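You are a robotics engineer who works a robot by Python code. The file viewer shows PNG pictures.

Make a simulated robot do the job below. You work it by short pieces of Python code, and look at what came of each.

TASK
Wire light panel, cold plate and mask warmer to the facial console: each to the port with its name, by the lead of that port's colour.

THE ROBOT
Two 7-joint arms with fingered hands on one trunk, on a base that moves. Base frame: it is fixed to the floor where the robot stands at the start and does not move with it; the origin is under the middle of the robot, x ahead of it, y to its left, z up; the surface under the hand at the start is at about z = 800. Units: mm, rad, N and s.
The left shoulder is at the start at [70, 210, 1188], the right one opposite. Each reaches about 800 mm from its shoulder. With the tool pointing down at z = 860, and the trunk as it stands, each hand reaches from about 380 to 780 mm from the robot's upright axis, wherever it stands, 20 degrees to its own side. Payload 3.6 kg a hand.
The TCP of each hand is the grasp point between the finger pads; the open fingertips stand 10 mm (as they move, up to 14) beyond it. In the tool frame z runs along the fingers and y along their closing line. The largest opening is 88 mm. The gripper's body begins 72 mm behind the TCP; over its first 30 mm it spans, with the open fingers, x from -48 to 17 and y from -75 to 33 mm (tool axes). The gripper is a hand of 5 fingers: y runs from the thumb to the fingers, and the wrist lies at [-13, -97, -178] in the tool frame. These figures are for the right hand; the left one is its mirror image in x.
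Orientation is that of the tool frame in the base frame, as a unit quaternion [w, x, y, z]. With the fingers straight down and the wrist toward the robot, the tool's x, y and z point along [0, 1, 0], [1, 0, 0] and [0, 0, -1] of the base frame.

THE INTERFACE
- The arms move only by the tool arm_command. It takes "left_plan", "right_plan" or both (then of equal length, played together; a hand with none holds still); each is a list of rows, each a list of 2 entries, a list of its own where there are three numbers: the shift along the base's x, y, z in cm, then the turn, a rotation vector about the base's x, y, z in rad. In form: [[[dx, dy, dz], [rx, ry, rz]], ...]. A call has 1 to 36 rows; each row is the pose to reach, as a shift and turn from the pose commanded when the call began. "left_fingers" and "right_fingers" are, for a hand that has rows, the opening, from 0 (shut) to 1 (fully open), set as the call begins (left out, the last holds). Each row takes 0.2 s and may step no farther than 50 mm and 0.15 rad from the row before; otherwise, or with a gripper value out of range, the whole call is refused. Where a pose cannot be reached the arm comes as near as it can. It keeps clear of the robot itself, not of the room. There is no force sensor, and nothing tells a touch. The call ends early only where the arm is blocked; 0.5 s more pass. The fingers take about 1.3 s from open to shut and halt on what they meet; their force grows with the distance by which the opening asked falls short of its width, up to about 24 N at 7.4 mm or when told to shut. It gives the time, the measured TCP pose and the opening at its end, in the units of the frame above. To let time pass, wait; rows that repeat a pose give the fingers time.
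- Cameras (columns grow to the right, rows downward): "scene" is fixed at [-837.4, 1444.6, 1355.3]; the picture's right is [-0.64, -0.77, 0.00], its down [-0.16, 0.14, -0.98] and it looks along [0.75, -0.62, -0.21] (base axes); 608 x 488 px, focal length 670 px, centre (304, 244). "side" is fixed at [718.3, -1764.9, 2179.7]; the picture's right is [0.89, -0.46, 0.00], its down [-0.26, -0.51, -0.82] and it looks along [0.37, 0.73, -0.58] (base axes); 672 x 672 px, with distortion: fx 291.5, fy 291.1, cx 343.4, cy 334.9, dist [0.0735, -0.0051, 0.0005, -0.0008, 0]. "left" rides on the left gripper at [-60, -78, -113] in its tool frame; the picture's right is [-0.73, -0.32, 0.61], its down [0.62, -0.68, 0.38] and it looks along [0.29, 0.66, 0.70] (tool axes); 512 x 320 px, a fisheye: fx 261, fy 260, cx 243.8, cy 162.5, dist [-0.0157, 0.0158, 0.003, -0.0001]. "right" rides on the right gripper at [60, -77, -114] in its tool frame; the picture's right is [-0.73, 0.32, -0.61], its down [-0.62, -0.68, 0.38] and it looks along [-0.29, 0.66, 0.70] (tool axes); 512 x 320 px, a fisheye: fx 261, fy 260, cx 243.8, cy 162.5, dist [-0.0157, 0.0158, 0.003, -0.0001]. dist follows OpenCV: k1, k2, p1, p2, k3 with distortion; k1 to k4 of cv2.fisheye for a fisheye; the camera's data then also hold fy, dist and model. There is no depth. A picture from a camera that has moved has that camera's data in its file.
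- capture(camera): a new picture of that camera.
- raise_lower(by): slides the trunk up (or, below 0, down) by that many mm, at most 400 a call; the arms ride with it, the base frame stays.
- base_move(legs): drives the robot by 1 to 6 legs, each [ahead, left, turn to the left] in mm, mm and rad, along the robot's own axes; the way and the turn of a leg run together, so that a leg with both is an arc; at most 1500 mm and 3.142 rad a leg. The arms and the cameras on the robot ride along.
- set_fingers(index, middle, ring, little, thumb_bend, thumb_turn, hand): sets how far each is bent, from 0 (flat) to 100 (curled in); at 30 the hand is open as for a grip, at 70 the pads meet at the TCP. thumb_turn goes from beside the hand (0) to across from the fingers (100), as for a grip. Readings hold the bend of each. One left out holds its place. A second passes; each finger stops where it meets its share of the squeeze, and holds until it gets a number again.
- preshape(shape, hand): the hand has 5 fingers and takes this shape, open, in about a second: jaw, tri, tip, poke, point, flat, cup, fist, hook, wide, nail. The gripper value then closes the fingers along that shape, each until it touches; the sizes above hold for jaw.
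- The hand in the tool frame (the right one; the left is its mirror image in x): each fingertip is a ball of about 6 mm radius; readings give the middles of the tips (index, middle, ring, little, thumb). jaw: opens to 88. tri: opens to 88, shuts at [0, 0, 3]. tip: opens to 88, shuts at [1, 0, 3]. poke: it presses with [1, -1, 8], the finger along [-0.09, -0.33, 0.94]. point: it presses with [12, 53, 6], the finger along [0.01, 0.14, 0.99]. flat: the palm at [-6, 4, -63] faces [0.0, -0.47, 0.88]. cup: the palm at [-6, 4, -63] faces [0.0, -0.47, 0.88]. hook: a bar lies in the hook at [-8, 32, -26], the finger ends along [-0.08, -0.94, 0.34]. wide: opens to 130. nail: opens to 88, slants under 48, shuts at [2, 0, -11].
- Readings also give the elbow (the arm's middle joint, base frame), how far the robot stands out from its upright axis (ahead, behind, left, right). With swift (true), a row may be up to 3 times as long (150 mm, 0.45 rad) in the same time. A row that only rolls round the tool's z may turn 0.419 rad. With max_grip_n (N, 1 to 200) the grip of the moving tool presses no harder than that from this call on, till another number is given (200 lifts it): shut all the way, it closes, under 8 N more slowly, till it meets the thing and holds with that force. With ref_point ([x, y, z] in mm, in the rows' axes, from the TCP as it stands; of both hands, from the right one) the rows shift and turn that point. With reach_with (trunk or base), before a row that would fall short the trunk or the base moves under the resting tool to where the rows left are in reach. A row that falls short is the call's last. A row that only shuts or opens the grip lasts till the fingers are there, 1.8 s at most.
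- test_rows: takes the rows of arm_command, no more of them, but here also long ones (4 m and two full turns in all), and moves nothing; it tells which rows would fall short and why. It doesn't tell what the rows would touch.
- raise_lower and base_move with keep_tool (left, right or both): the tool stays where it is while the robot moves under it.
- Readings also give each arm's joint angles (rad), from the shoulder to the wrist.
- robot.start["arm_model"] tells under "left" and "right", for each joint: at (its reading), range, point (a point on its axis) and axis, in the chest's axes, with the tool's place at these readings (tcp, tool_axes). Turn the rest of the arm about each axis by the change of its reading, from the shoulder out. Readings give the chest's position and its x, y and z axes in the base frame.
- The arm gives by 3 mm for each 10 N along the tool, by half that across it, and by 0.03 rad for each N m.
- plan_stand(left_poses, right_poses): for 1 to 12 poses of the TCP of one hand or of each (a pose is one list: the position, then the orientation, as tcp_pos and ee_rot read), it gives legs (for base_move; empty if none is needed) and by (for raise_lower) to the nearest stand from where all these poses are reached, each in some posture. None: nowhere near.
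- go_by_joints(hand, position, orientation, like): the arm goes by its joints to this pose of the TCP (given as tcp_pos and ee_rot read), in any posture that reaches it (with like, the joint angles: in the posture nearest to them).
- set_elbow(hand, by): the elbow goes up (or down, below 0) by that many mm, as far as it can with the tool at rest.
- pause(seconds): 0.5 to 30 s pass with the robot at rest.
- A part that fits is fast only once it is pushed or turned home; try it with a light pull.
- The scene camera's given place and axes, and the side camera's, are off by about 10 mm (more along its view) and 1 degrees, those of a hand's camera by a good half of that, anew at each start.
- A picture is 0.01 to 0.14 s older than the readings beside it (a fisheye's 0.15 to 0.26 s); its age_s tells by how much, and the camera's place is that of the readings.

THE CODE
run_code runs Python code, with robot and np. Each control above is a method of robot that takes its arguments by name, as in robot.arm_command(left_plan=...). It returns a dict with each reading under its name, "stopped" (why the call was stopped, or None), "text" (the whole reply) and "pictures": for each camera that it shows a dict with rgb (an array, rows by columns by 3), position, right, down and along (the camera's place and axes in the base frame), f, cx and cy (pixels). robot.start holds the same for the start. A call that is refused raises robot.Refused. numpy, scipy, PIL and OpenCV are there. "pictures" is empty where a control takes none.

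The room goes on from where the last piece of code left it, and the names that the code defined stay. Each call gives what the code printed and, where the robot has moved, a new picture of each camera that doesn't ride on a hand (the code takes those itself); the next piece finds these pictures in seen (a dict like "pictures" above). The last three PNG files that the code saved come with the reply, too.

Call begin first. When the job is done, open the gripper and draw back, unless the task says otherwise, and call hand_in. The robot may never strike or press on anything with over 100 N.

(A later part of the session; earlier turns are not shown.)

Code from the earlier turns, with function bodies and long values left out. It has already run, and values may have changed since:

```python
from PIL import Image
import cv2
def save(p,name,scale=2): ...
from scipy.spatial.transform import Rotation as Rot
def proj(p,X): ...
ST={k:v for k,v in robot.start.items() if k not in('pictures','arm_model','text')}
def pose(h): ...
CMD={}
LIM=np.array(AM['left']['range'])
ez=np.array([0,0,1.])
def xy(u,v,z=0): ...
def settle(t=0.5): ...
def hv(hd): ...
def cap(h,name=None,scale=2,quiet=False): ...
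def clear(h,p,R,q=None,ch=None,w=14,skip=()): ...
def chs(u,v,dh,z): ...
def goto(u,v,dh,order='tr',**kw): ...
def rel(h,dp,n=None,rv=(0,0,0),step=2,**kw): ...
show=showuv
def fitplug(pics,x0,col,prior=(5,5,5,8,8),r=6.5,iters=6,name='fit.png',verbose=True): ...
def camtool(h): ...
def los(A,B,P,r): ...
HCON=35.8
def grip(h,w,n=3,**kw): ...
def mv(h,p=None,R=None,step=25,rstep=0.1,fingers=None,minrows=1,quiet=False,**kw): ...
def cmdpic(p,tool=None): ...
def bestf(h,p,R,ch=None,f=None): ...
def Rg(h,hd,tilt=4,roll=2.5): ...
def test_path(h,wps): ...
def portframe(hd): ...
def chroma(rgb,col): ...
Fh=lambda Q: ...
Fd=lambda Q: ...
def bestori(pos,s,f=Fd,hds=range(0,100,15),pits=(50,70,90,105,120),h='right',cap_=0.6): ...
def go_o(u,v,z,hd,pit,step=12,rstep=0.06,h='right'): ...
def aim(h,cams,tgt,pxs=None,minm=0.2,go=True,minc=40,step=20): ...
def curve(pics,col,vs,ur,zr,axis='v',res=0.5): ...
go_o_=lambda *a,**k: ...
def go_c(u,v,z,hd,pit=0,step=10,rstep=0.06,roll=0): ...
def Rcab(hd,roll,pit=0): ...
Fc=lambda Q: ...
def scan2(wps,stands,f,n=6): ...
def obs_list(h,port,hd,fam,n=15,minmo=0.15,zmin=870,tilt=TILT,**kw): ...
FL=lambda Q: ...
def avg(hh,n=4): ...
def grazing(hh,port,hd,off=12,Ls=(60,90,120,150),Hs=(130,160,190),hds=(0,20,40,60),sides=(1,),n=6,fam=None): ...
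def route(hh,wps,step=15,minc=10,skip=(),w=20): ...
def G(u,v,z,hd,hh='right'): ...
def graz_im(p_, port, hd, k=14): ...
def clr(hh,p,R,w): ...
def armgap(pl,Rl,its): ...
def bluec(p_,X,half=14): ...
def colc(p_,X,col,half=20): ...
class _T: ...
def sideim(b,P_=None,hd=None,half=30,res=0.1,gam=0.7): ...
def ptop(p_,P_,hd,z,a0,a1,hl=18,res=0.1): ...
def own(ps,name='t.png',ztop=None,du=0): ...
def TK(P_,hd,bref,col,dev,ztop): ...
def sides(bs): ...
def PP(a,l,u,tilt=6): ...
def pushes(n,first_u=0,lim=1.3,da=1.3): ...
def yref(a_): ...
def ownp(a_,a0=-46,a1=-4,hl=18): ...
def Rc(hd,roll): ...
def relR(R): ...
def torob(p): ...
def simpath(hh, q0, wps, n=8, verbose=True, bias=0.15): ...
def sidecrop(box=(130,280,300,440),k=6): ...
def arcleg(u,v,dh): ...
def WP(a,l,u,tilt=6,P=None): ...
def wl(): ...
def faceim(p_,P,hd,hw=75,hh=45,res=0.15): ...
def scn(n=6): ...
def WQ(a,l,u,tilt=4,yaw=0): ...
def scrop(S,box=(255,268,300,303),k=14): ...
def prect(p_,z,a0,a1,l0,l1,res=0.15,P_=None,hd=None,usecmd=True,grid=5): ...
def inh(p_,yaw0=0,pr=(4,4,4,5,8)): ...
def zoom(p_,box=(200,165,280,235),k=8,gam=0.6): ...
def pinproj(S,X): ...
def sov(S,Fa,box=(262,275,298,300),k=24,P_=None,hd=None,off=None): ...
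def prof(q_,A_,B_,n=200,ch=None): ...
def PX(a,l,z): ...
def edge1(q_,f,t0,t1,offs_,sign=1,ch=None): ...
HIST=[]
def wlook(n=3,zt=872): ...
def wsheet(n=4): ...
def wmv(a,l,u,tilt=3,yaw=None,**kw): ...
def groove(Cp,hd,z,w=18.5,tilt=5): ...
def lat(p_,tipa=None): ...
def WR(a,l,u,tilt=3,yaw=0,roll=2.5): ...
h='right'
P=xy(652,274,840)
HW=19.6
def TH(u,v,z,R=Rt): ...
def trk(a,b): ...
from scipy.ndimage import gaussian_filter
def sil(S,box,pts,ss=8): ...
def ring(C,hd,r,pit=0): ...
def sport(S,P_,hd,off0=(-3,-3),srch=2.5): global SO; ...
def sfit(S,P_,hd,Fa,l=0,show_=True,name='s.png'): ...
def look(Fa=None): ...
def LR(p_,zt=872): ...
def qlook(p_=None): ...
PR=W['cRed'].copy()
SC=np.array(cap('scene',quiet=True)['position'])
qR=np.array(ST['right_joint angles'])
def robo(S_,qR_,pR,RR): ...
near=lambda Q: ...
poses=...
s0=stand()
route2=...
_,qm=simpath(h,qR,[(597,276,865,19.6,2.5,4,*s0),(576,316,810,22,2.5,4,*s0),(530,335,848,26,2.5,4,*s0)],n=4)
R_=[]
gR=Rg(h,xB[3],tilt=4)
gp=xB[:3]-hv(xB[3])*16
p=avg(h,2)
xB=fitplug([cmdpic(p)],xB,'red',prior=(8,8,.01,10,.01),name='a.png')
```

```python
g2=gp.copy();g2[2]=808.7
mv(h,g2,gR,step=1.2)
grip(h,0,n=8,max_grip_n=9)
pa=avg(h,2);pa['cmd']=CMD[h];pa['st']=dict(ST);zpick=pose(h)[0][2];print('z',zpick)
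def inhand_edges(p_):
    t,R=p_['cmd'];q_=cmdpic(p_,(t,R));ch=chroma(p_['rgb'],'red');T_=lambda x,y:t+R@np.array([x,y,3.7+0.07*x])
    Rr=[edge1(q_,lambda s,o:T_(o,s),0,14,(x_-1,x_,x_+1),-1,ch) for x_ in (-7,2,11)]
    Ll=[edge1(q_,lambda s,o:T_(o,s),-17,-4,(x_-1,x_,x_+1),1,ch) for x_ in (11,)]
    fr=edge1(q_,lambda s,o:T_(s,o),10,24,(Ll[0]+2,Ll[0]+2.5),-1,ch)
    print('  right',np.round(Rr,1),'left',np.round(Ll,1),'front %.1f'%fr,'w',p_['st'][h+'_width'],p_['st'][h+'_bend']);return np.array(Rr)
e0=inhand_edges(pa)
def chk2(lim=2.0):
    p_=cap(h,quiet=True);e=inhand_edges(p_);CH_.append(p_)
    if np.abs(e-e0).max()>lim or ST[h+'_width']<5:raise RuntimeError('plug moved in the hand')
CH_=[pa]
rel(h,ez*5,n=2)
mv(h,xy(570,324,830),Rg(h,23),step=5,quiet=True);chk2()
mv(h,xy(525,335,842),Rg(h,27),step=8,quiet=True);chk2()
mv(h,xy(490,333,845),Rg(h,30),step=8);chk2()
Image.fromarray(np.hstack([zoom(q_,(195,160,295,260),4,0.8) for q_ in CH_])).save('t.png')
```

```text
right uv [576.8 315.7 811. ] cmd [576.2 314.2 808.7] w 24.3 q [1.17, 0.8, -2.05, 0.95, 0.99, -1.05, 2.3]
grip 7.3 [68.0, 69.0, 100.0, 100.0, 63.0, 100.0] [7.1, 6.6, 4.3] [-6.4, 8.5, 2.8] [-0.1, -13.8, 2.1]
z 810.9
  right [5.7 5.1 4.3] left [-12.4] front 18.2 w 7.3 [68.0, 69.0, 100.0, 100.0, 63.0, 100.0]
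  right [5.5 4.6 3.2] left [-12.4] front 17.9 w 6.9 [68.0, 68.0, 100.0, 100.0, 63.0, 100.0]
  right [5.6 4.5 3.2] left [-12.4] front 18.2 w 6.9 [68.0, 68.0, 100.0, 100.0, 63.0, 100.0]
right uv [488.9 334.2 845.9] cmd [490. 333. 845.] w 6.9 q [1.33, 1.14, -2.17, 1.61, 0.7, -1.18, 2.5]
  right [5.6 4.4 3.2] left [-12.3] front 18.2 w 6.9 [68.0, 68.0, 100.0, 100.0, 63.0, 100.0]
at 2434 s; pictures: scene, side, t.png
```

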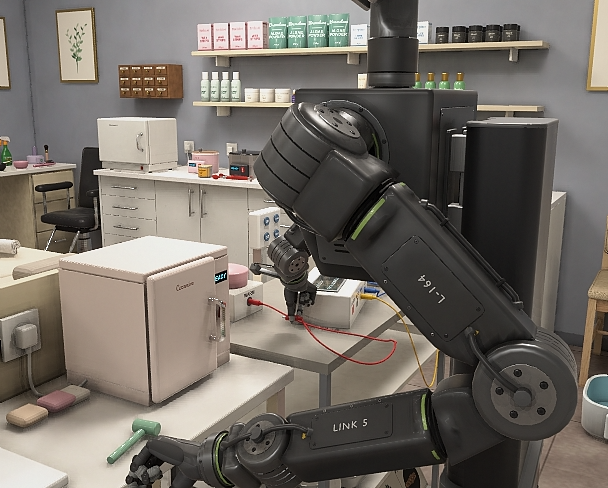

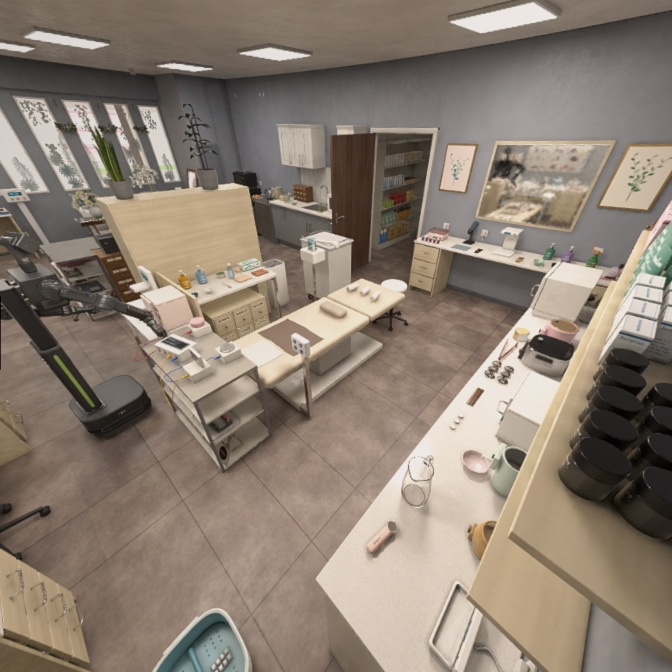

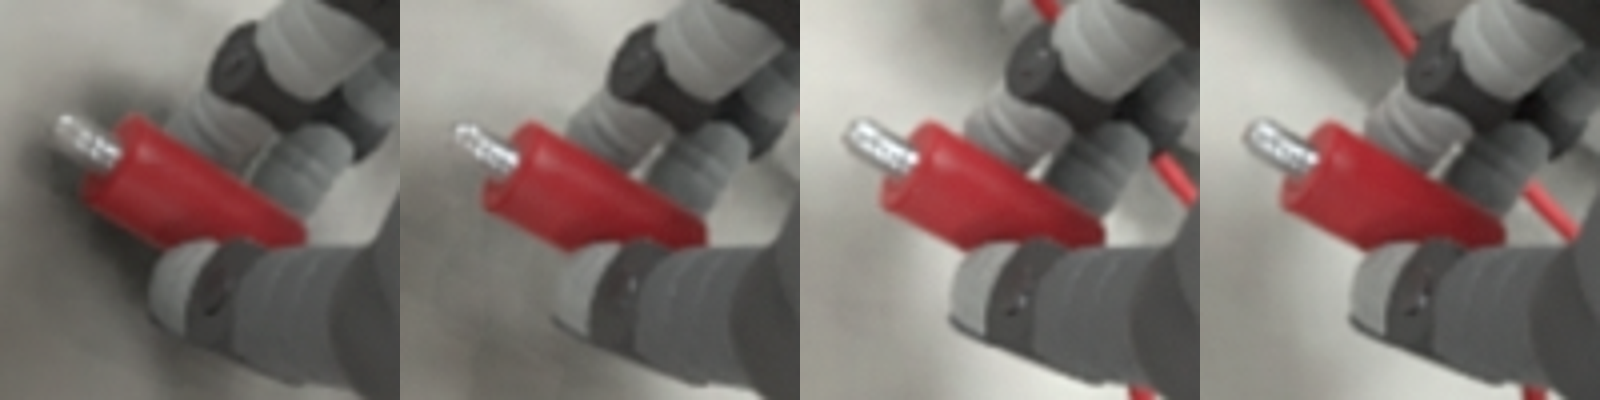

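```python
goto(-110,770,3.9,keep_tool='right');show(h)
CH_=[];
p_=cap(h,quiet=True);p_['cmd']=p_['cmd'] or pose(h);e0=inhand_edges(p_);CH_.append(p_)
S0c=scn(8)
mv(h,xy(430,322,848),Rg(h,30),step=8,quiet=True);chk2()
mv(h,xy(370,305,848),Rg(h,30),step=8);chk2()
Image.fromarray(np.hstack([zoom(q_,(195,160,295,260),4,0.8) for q_ in CH_])).save('t.png')
Image.fromarray(scrop(S0c,(335,280,385,320),16)).save('s.png')
```

```text
base None [-385.0, 683.2, 0.446]
 at uv [-107.8  776.8] dh 4.053917662834717
right uv [491.2 335.3 846.1] cmd None w 5.9 q [1.26, 0.72, -2.05, 0.94, 0.99, -1.08, 2.17]
  right [5.5 4.6 3.5] left [-12.] front 18.4 w 5.9 [68.0, 68.0, 100.0, 100.0, 64.0, 100.0]
  right [5.1 4.5 3.2] left [-12.4] front 18.2 w 6.0 [68.0, 68.0, 100.0, 100.0, 64.0, 100.0]
right uv [369.  304.3 849. ] cmd [370. 305. 848.] w 6.0 q [1.33, 1.12, -2.13, 1.54, 0.74, -1.17, 2.44]
  right [5.1 4.3 3.2] left [-12.2] front 18.3 w 6.0 [68.0, 68.0, 100.0, 100.0, 64.0, 100.0]
at 2442 s; pictures: scene, side, t.png, s.png
```

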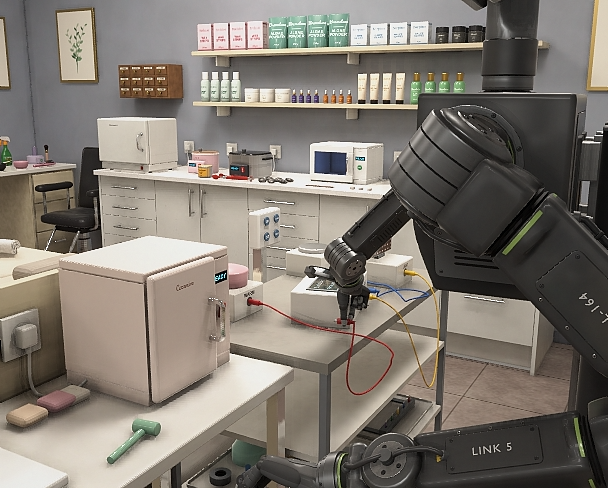

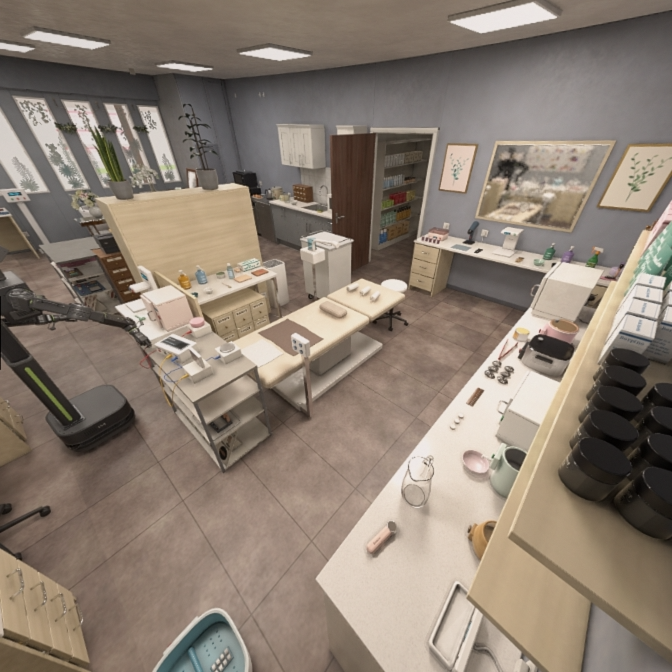

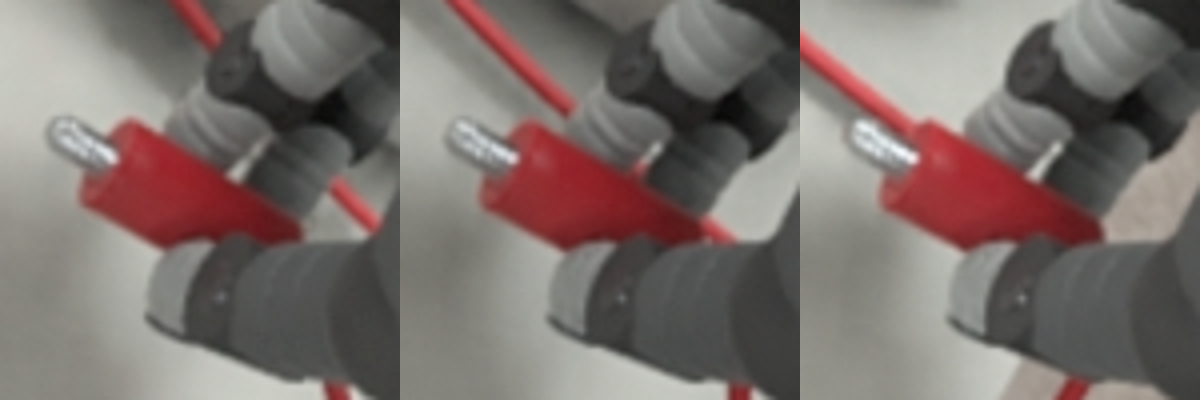

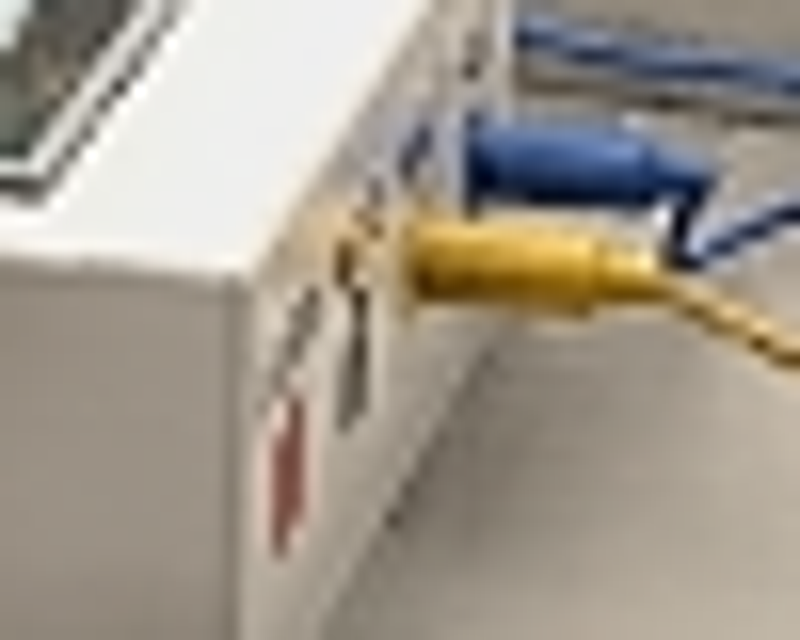

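```python
Pw,HWw=P.copy(),HW
P=xy(395.3,205.3,840);HW=35.8;M=portframe(HW)
S=S0c;SO=sport(S0c,P,HW,off0=np.array([335+288/16-0.5,280+475/16-0.5])-pinproj(S0c,P)[0],srch=0.5)
YW=-6
wp=[(xy(305,285,850),Rg(h,34)),(xy(295,215,848),Rg(h,32)),WQ(-78,-3.3,3.6,4,YW)]
print(test_path(h,wp))
for p_,R_ in wp:
    mv(h,p_,R_,step=9,quiet=True);chk2()
show(h);pf=avg(h,3);pf['cmd']=CMD[h];pf['st']=dict(ST);save(pf,'r.png',2)
Image.fromarray(np.hstack([prect(pf,840,-65,15,-30,30,res=0.1),prect(pf,882,-65,15,0,60,res=0.1)])).save('t.png')
```

```text
port offset [-7. -3.] corr -0.923
every row is in reach
  right [5.5 4.4 3.3] left [-15.2] front 16.3 w 6.0 [68.0, 68.0, 100.0, 100.0, 64.0, 100.0]
  right [5.6 4.4 3.4] left [-12.4] front 18.3 w 6.2 [69.0, 68.0, 100.0, 100.0, 64.0, 100.0]
  right [5.5 4.5 3.7] left [-12.] front 18.5 w 6.3 [69.0, 68.0, 100.0, 100.0, 64.0, 100.0]
right uv [319.3 184.4 845.6] cmd [320.5 182.8 843.6] w 6.3 q [1.24, 1.32, -2.11, 1.41, 0.7, -0.91, 2.27]
at 2448 s; pictures: scene, side, r.png, t.png
```

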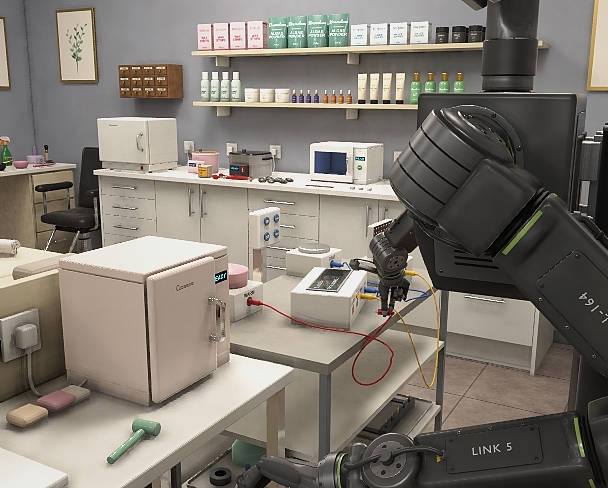

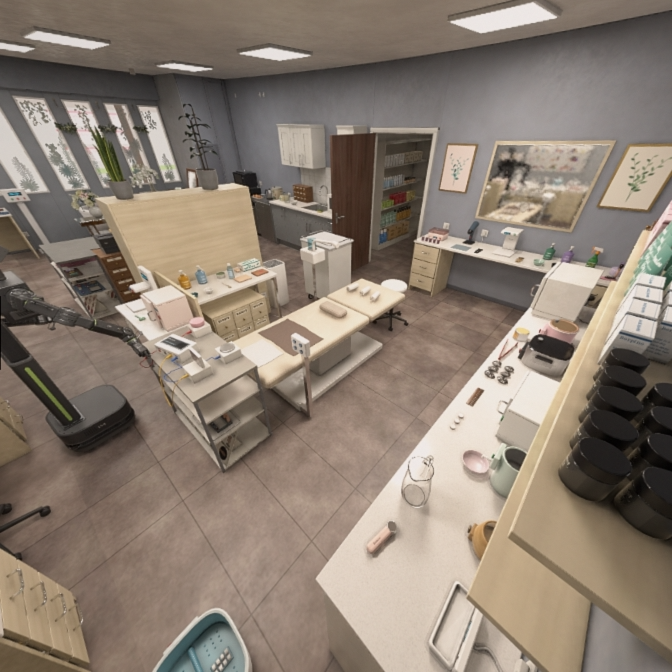

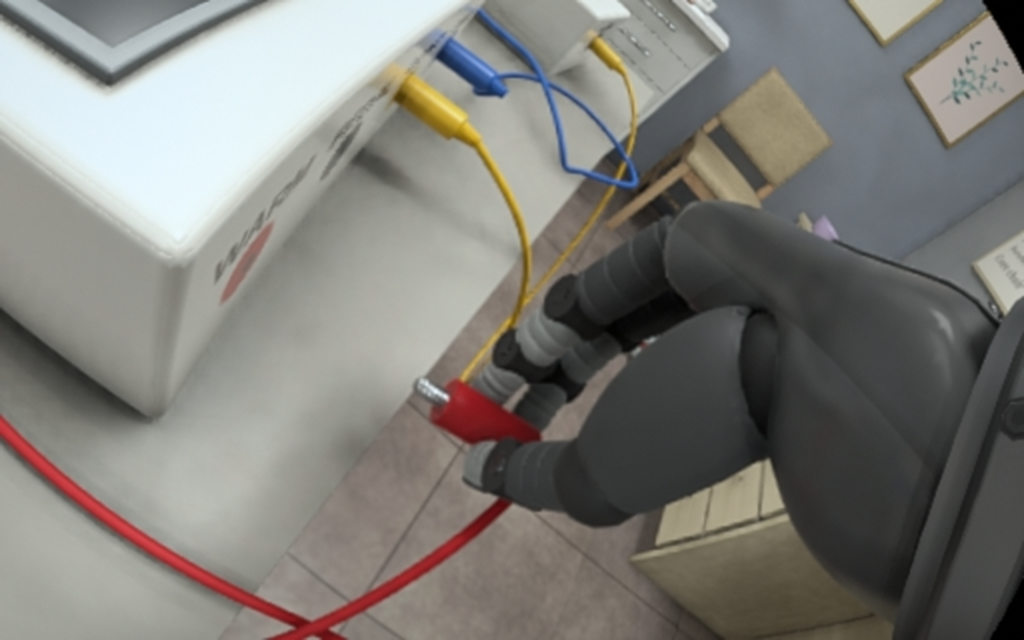

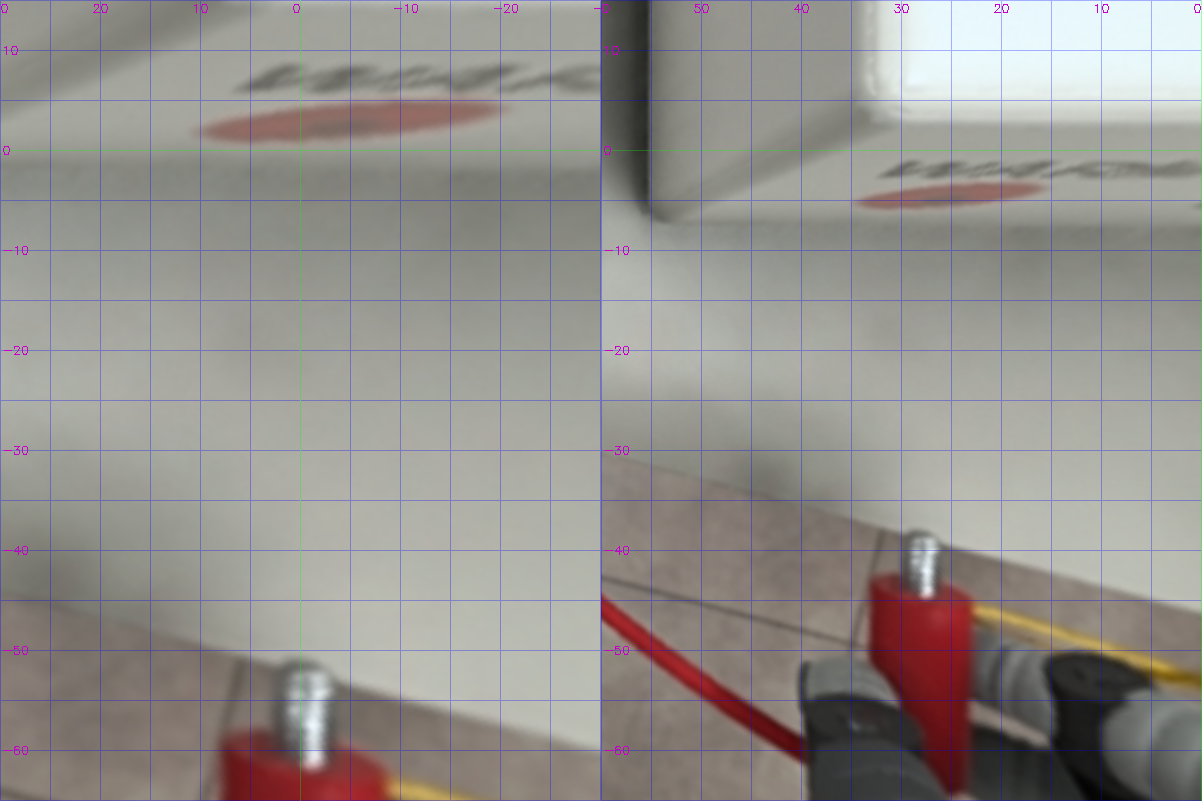

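```python
def CLR(p_,zt=882):
    q_=cmdpic(p_,p_['cmd'])
    fa=edge1(q_,lambda t,o:PX(t,o,zt),-6,14,(16,19,22,25),1)
    le=edge1(q_,lambda t,o:PX(o,t,zt),27,42,(fa+8,fa+11,fa+14,fa+17),-1)
    return fa,le,M@(q_['position']-P)
def discfit(p_,fa):
    q_=cmdpic(p_);ch=chroma(p_['rgb'],'red');ys,xs=np.mgrid[90:170,95:155]
    t=np.linspace(0,2*np.pi,48,endpoint=False)
    def model(x):
        X=np.array([PX(x[0],x[1]+x[2]*np.cos(a),840+x[2]*np.sin(a)) for a in t]);q=proj(q_,X)
        m=np.zeros((80*8,60*8),np.uint8);cv2.fillConvexPoly(m,(((q-[95,90]+0.5)*8-0.5)*16).astype(np.int32),255,cv2.LINE_AA,4)
        return gaussian_filter(cv2.resize(m.astype(np.float32)/255,(60,80),interpolation=cv2.INTER_AREA),0.7)
    D=ch[90:170,95:155];D=D-np.median(D)
    from scipy.optimize import minimize
    s=minimize(lambda x:-np.corrcoef(model(x).ravel(),D.ravel())[0,1],[fa,-4.5,11.5],method='Nelder-Mead',options=dict(xatol=0.02,fatol=1e-5,initial_simplex=np.array([fa,-4.5,11.5])+np.vstack([np.zeros(3),np.eye(3)])))
    print('disc a,l,r',s.x.round(2),'corr %.3f'%-s.fun);return s.x
fa,le,c=CLR(pf);print(fa,le,c)
xd=discfit(pf,fa)
lx=c[1]+(xd[1]-c[1])*(c[2]-42)/c[2];DL=lx-le;print('port in the top plane',lx,'minus corner',DL)
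def clat(p_):
    fa,le,c=CLR(p_);q_=cmdpic(p_);ch=chroma(p_['rgb'],'red');cc=M@(p_['cmd'][0]-P)
    lport=c[1]+(le+DL-c[1])*c[2]/(c[2]-42)
    hid=fa-max(c[0]-fa,0)*42/(c[2]-42)
    Ar=[a_ for a_ in cc[0]+np.arange(-8,13.1,1.0) if a_<hid-2]
    Rr=[edge1(q_,lambda t,o:PX(o,t,840),cc[1]-12,cc[1]+2,(a_,),1,ch) for a_ in Ar]
    k,b=np.polyfit(Ar,Rr,1);tip=np.polyval([k,b],cc[0]+26)+8.25
    r0=np.polyval([k,b],cc[0]-10);ra=edge1(q_,lambda t,o:PX(t,r0+o,840),cc[0]-24,cc[0]-6,(1.4,2.2),1,ch)
    print('cmd',cc.round(1),'read',(M@(np.array(p_['st'][h+'_tcp_pos'])-P)).round(1),'face %.1f L %.1f | port %.1f tip %.1f err %.1f slope %.1f mid %.1f | rear-face %.1f TCP-face %.1f rear-TCP %.1f'%(fa,le,lport,tip,tip-lport,np.degrees(np.arctan(k)),np.polyval([k,b],cc[0])+8.25-cc[1],fa-ra,fa-cc[0],ra-cc[0]),'w',p_['st'][h+'_width'])
    return fa-ra,fa,tip-lport
clat(pf)
S=scn(6);_=sfit(S,P,HW,-64)
```

```text
-1.1758793969849242 32.27638190954774 [-16.8  74.5 110.7]
disc a,l,r [ 2.8 -4.1 11.9] corr 0.977
port in the top plane 25.68392276725224 minus corner -6.592459142295496
cmd [-78.   -3.3   3.6] read [-78.8  -1.5   5.6] face -1.2 L 32.3 | port -4.1 tip -0.4 err 3.7 slope -1.1 mid 3.3 | rear-face 92.1 TCP-face 76.8 rear-TCP -15.2 w 6.3
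x from F, height err, weight: [(1, 0.8, 2.6), (-1, 1.2, 2.6), (-4, 0.4, 2.4), (-6, 0.6, 2.3), (-9, 4.1, 0.7), (-21, 0.1, 1.4), (-23, 0.5, 2.5), (-26, 0.2, 2.9), (-28, -2.7, 3.1), (-31, -1.8, 3.0), (-33, -0.7, 2.0), (-35, -0.0, 1.5), (-38, 4.3, 0.6)]
at 2448 s; pictures: s.png
```

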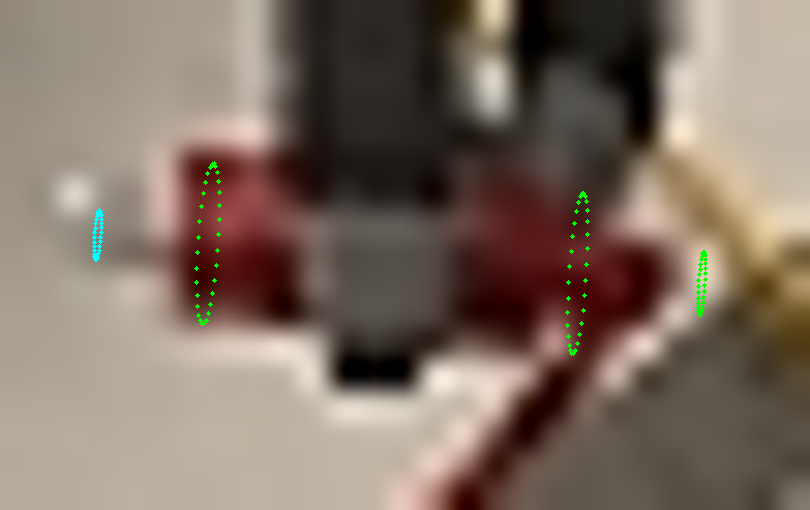

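```python
def clook(sc=True,n=3):
    p_=avg(h,n);p_['cmd']=CMD[h];p_['st']=dict(ST);HIST.append(p_);rf,fa,e=clat(p_)
    if sc:
        S=scn(5);p_['S']=S;ov=sfit(S,P,HW,-(min(rf,60)-33),name=None)
        Image.fromarray(np.hstack([cv2.resize(ov,(972,612)),zoom(p_,(195,160,297,262),6,0.8)])).save('s.png')
    return p_,rf,fa
def csheet(n=4):
    ims=[np.vstack([prect(p_,882,-6,20,10,50,res=0.125),prect(p_,840,-52,-2,-25,15,res=0.125)]) for p_ in HIST[-n:]]
    Image.fromarray(np.hstack(ims)).save('t.png')
mv(h,*WQ(-33,-7,3.2,4,YW),step=6,quiet=True)
p_,rf,fa=clook();csheet(1)
```

```text
cmd [-33.   -7.    3.2] read [-34.2  -7.    1.8] face 1.8 L 35.0 | port 2.3 tip -3.4 err -5.7 slope -0.0 mid 3.6 | rear-face 49.7 TCP-face 34.8 rear-TCP -14.9 w 6.3
x from F, height err, weight: [(1, -0.6, 0.9), (-2, 0.4, 2.5), (-4, 0.7, 2.6), (-7, 0.2, 2.4), (-9, 2.3, 1.5), (-22, 3.2, 0.7), (-24, -0.3, 1.9), (-27, 1.1, 2.8), (-29, 0.8, 2.6), (-32, 0.9, 2.0), (-34, -0.9, 2.4), (-36, -3.7, 2.5), (-39, -0.7, 1.2)]
at 2451 s; pictures: scene, side, s.png, t.png
```

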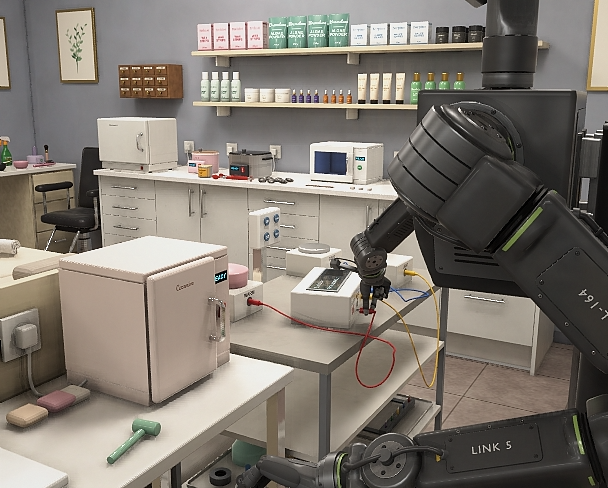

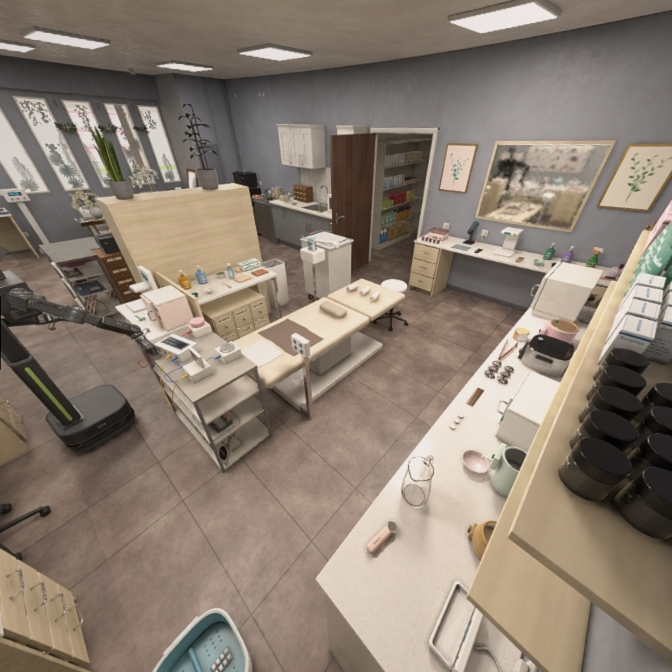

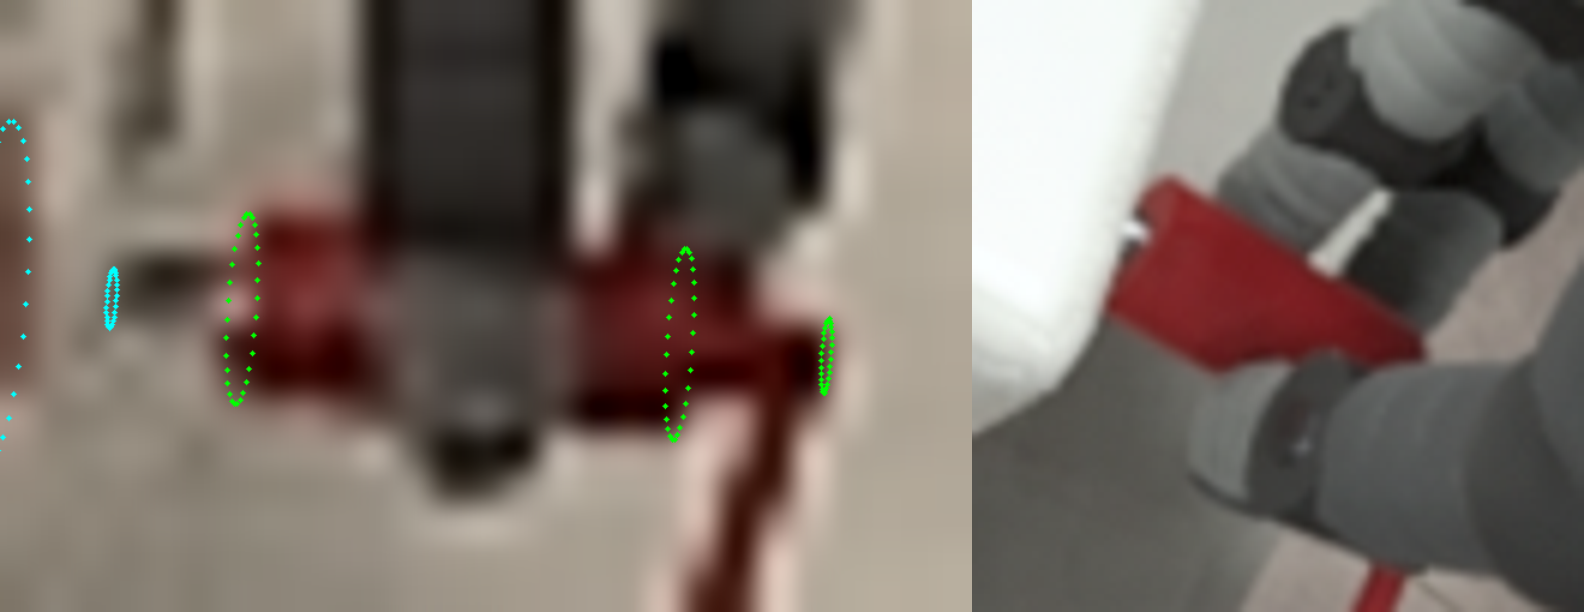

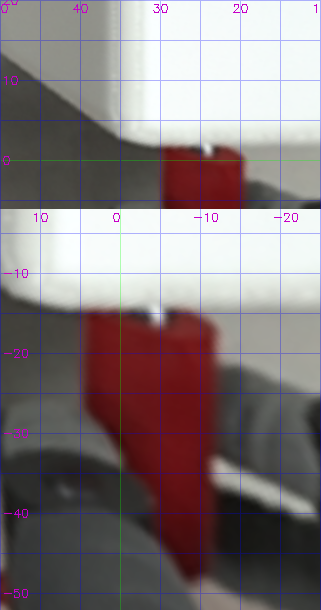

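```python
def lprof(p_,As=(10,13,16,19)):
    q_=cmdpic(p_);pr=np.mean([prof(q_,PX(o,26,882),PX(o,42,882)) for o in As],0);return np.interp(np.arange(26,42.01,0.5),np.linspace(26,42,len(pr)),pr)
print(np.arange(26,42.01,0.5).tolist())
for q in (pf,p_):print(lprof(q).round().astype(int).tolist())
Image.fromarray(np.hstack([prect(q,882,-8,45,-10,62,res=0.1) for q in (pf,p_)])).save('t.png')
```

```text
[26.0, 26.5, 27.0, 27.5, 28.0, 28.5, 29.0, 29.5, 30.0, 30.5, 31.0, 31.5, 32.0, 32.5, 33.0, 33.5, 34.0, 34.5, 35.0, 35.5, 36.0, 36.5, 37.0, 37.5, 38.0, 38.5, 39.0, 39.5, 40.0, 40.5, 41.0, 41.5, 42.0]
[245, 245, 244, 244, 241, 239, 237, 230, 229, 227, 223, 219, 210, 190, 183, 179, 164, 152, 148, 147, 146, 146, 146, 146, 146, 147, 147, 147, 147, 147, 147, 147, 147]
[250, 250, 250, 250, 250, 249, 250, 250, 252, 253, 253, 250, 240, 232, 233, 226, 219, 211, 194, 182, 181, 165, 150, 144, 143, 142, 142, 141, 142, 142, 142, 142, 142]
at 2451 s; pictures: t.png
```

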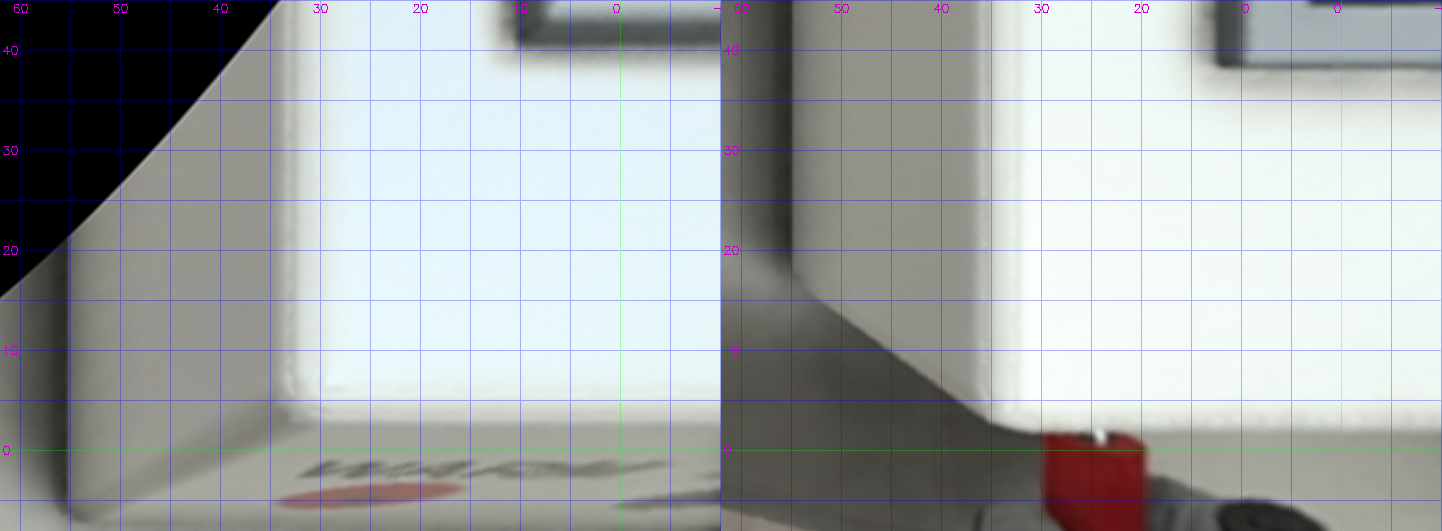

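```python
def feats(q_):
    fa=edge1(q_,lambda t,o:PX(t,o,882),0.3,8,(8,11,14),1)
    ts=np.linspace(26,42,200);pr=np.mean([prof(q_,PX(o,26,882),PX(o,42,882)) for o in (11,14,17,20)],0)
    lo=np.median(pr[-25:]);le=ts[np.argmax(pr<lo+45)]
    return fa,le
for q in (pf,p_):
    t,R=q['tool'];tc,Rc=q['cmd'];c,C=camtool(h)
    Cc=np.stack([q['right'],q['down'],q['along']],1);Rcam=Cc@C.T;tcam=q['position']-Rcam@c
    print('rot err read',np.degrees(M@Rot.from_matrix(R@Rc.T).as_rotvec()).round(2),'cam',np.degrees(M@Rot.from_matrix(Rcam@Rc.T).as_rotvec()).round(2),'tcp read',(M@(t-P)).round(1),'via cam',(M@(tcam-P)).round(1))
    print('  feats cmd',np.round(feats(cmdpic(q)),1),'cam',np.round(feats(q),1),'tool',np.round(feats(cmdpic(q,q['tool'])),1),'cam pos',(M@(q['position']-P)).round(1))
Image.fromarray(np.hstack([prect(q,882,-45,45,-20,62,res=0.125,usecmd=False) for q in (pf,p_)])).save('t.png')
```

```text
rot err read [-0.1  0.2  0. ] cam [ 0.2  0.1 -0.1] tcp read [-78.8  -1.5   5.6] via cam [-78.7  -0.7   4. ]
  feats cmd [ 2.9 32.5] cam [ 2.3 34.6] tool [ 2.7 33.4] cam pos [-17.3  76.6 111.3]
rot err read [-0.1  0.2  0. ] cam [ 0.  0. -0.] tcp read [-34.2  -7.    1.8] via cam [-34.3  -7.1   1.3]
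  feats cmd [ 2.1 35.2] cam [ 1.6 36.1] tool [ 1.7 36.1] cam pos [ 26.9  70.6 108.5]
at 2451 s; pictures: t.png
```

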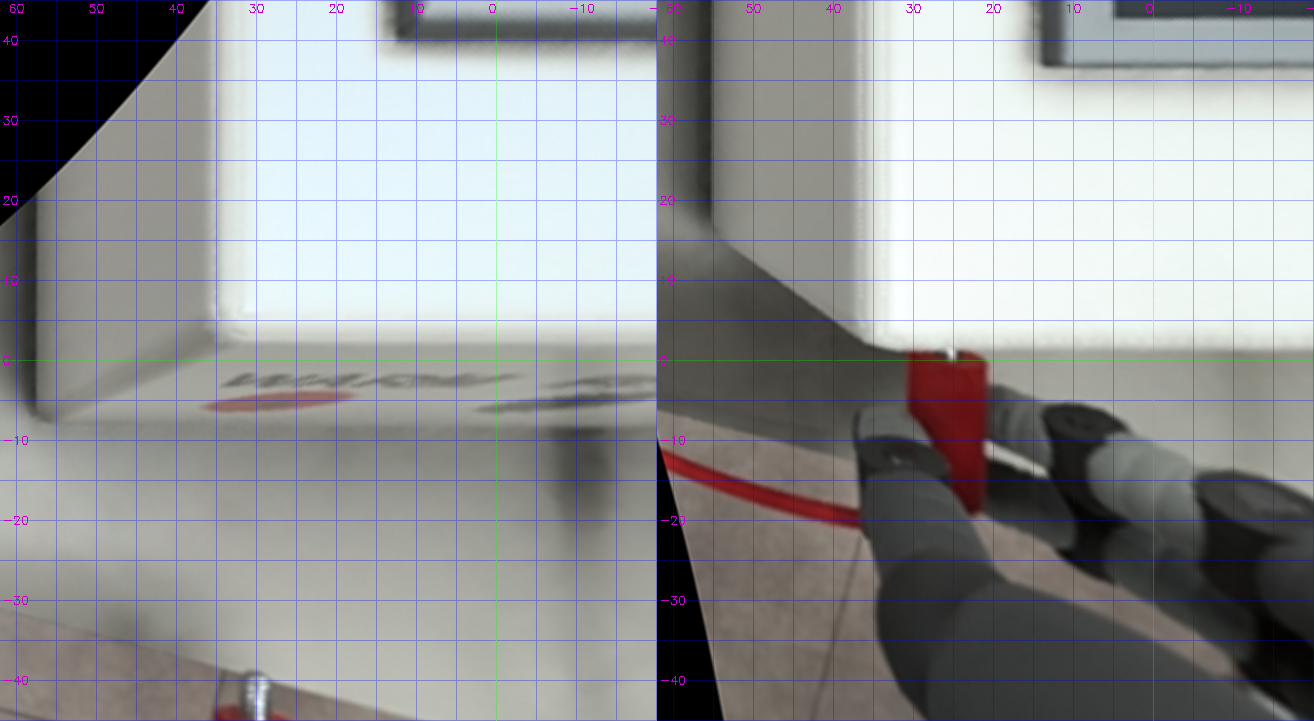

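```python
im=S0c['rgb']
for nm,l_,f_ in (('yellow',-116.4,lambda I:(I[...,0]+I[...,1])/2-I[...,2]-22),('blue',-174.6,lambda I:I[...,2]-I[...,0])):
    out=[]
    A=np.linspace(5,-45,50);Q=pinproj(S0c,np.array([PX(a_,l_,840) for a_ in A]))+SO;k=(pinproj(S0c,PX(0,l_,841))-pinproj(S0c,PX(0,l_,840)))[0,1]
    for col in range(int(Q[:,0].min()),int(Q[:,0].max())):
        a_=np.interp(col,Q[:,0],A);r0=np.interp(col,Q[:,0],Q[:,1]);rows=np.arange(int(r0)-3,int(r0)+5)
        I=im[rows,col];w=np.clip(f_(I),0,None)/(I.max(-1)+25)
        if -30<a_<-3:out.append(round(float(((w*rows).sum()/w.sum()-r0)/k),1))
    print(nm,out)
I=im[303:317,350:357];red=np.clip(I[...,0]-0.565*(I[...,1]+I[...,2])-4,0,None);print('red disc centroid',(red.sum(1)@np.arange(303,317))/red.sum(),(red.sum(0)@np.arange(350,357))/red.sum(),'model',pinproj(S0c,P)+SO)
ov=scrop(S0c,(345,285,385,318),20).copy()
for l_ in (0,-58.2,-116.4,-174.6):
    for a_,r_ in ((0,11.5),(-2,6.5),(-32,6.5)):
        if l_>-100 and r_<7:continue
        for u_,v_ in (pinproj(S0c,ring(PX(a_,l_,840),HW,r_))+SO-np.array([345,285])+0.5)*20:cv2.circle(ov,(int(u_),int(v_)),2,(0,255,0),-1)
Image.fromarray(ov).save('s.png')
```

```text
yellow [1.3, 1.2, 1.3, 1.1, 1.0, 0.8, 0.7, 0.6, 0.4, 0.4]
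blue [1.6, 2.0, 2.0, 1.8, 1.8, 1.7, 1.8, 1.8, 1.7, 1.5]
red disc centroid 309.2673916077872 352.5285414718993 model [[352.5 309.5]]
at 2451 s; pictures: s.png
```

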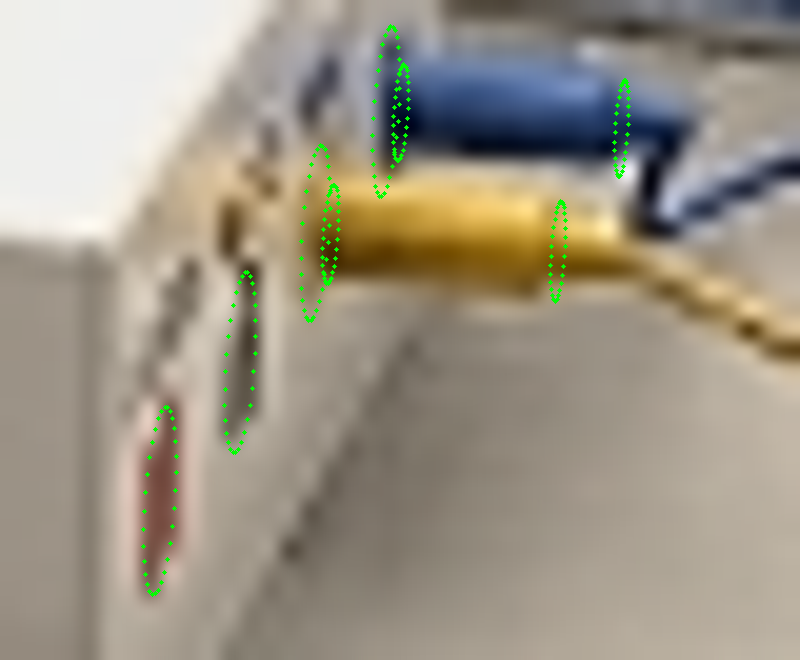

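```python
SO=SO+np.array([0,-0.2])
def CLR(p_,zt=882):
    q_=cmdpic(p_,p_['cmd'])
    fa=edge1(q_,lambda t,o:PX(t,o,zt),-4,14,(4,8,12),1)
    ts=np.linspace(26,44,200);pr=np.mean([prof(q_,PX(fa+o,26,882),PX(fa+o,44,882)) for o in (9,12,15,18)],0)
    lo=np.median(pr[-25:]);le=ts[np.argmax(pr<lo+45)]
    return fa,le,M@(q_['position']-P)
DL=-8.4
clat(p_)
mv(h,*WQ(-28.5,-4.7,4.0,4,YW),step=1.6,quiet=True)
p_,rf,fa=clook();csheet(2)
```

```text
cmd [-33.   -7.    3.2] read [-34.2  -7.    1.8] face 2.2 L 35.2 | port -0.2 tip -3.4 err -3.2 slope -0.0 mid 3.6 | rear-face 50.0 TCP-face 35.2 rear-TCP -14.9 w 6.3
cmd [-28.5  -4.7   4. ] read [-29.   -4.9   3.7] face -1.6 L 36.9 | port 1.5 tip 1.1 err -0.4 slope 5.3 mid 3.4 | rear-face 43.0 TCP-face 26.9 rear-TCP -16.1 w 6.4
x from F, height err, weight: [(-1, -0.8, 0.8), (-4, 0.4, 2.5), (-6, 0.1, 2.4), (-9, -0.6, 2.2), (-11, 2.0, 1.6), (-23, 4.1, 0.6), (-26, 1.0, 1.6), (-28, 1.3, 2.9), (-31, 1.1, 2.3), (-33, 0.6, 2.3), (-36, -0.9, 2.6), (-38, -3.4, 3.0), (-41, -0.5, 1.7)]
at 2452 s; pictures: scene, side, s.png, t.png
```

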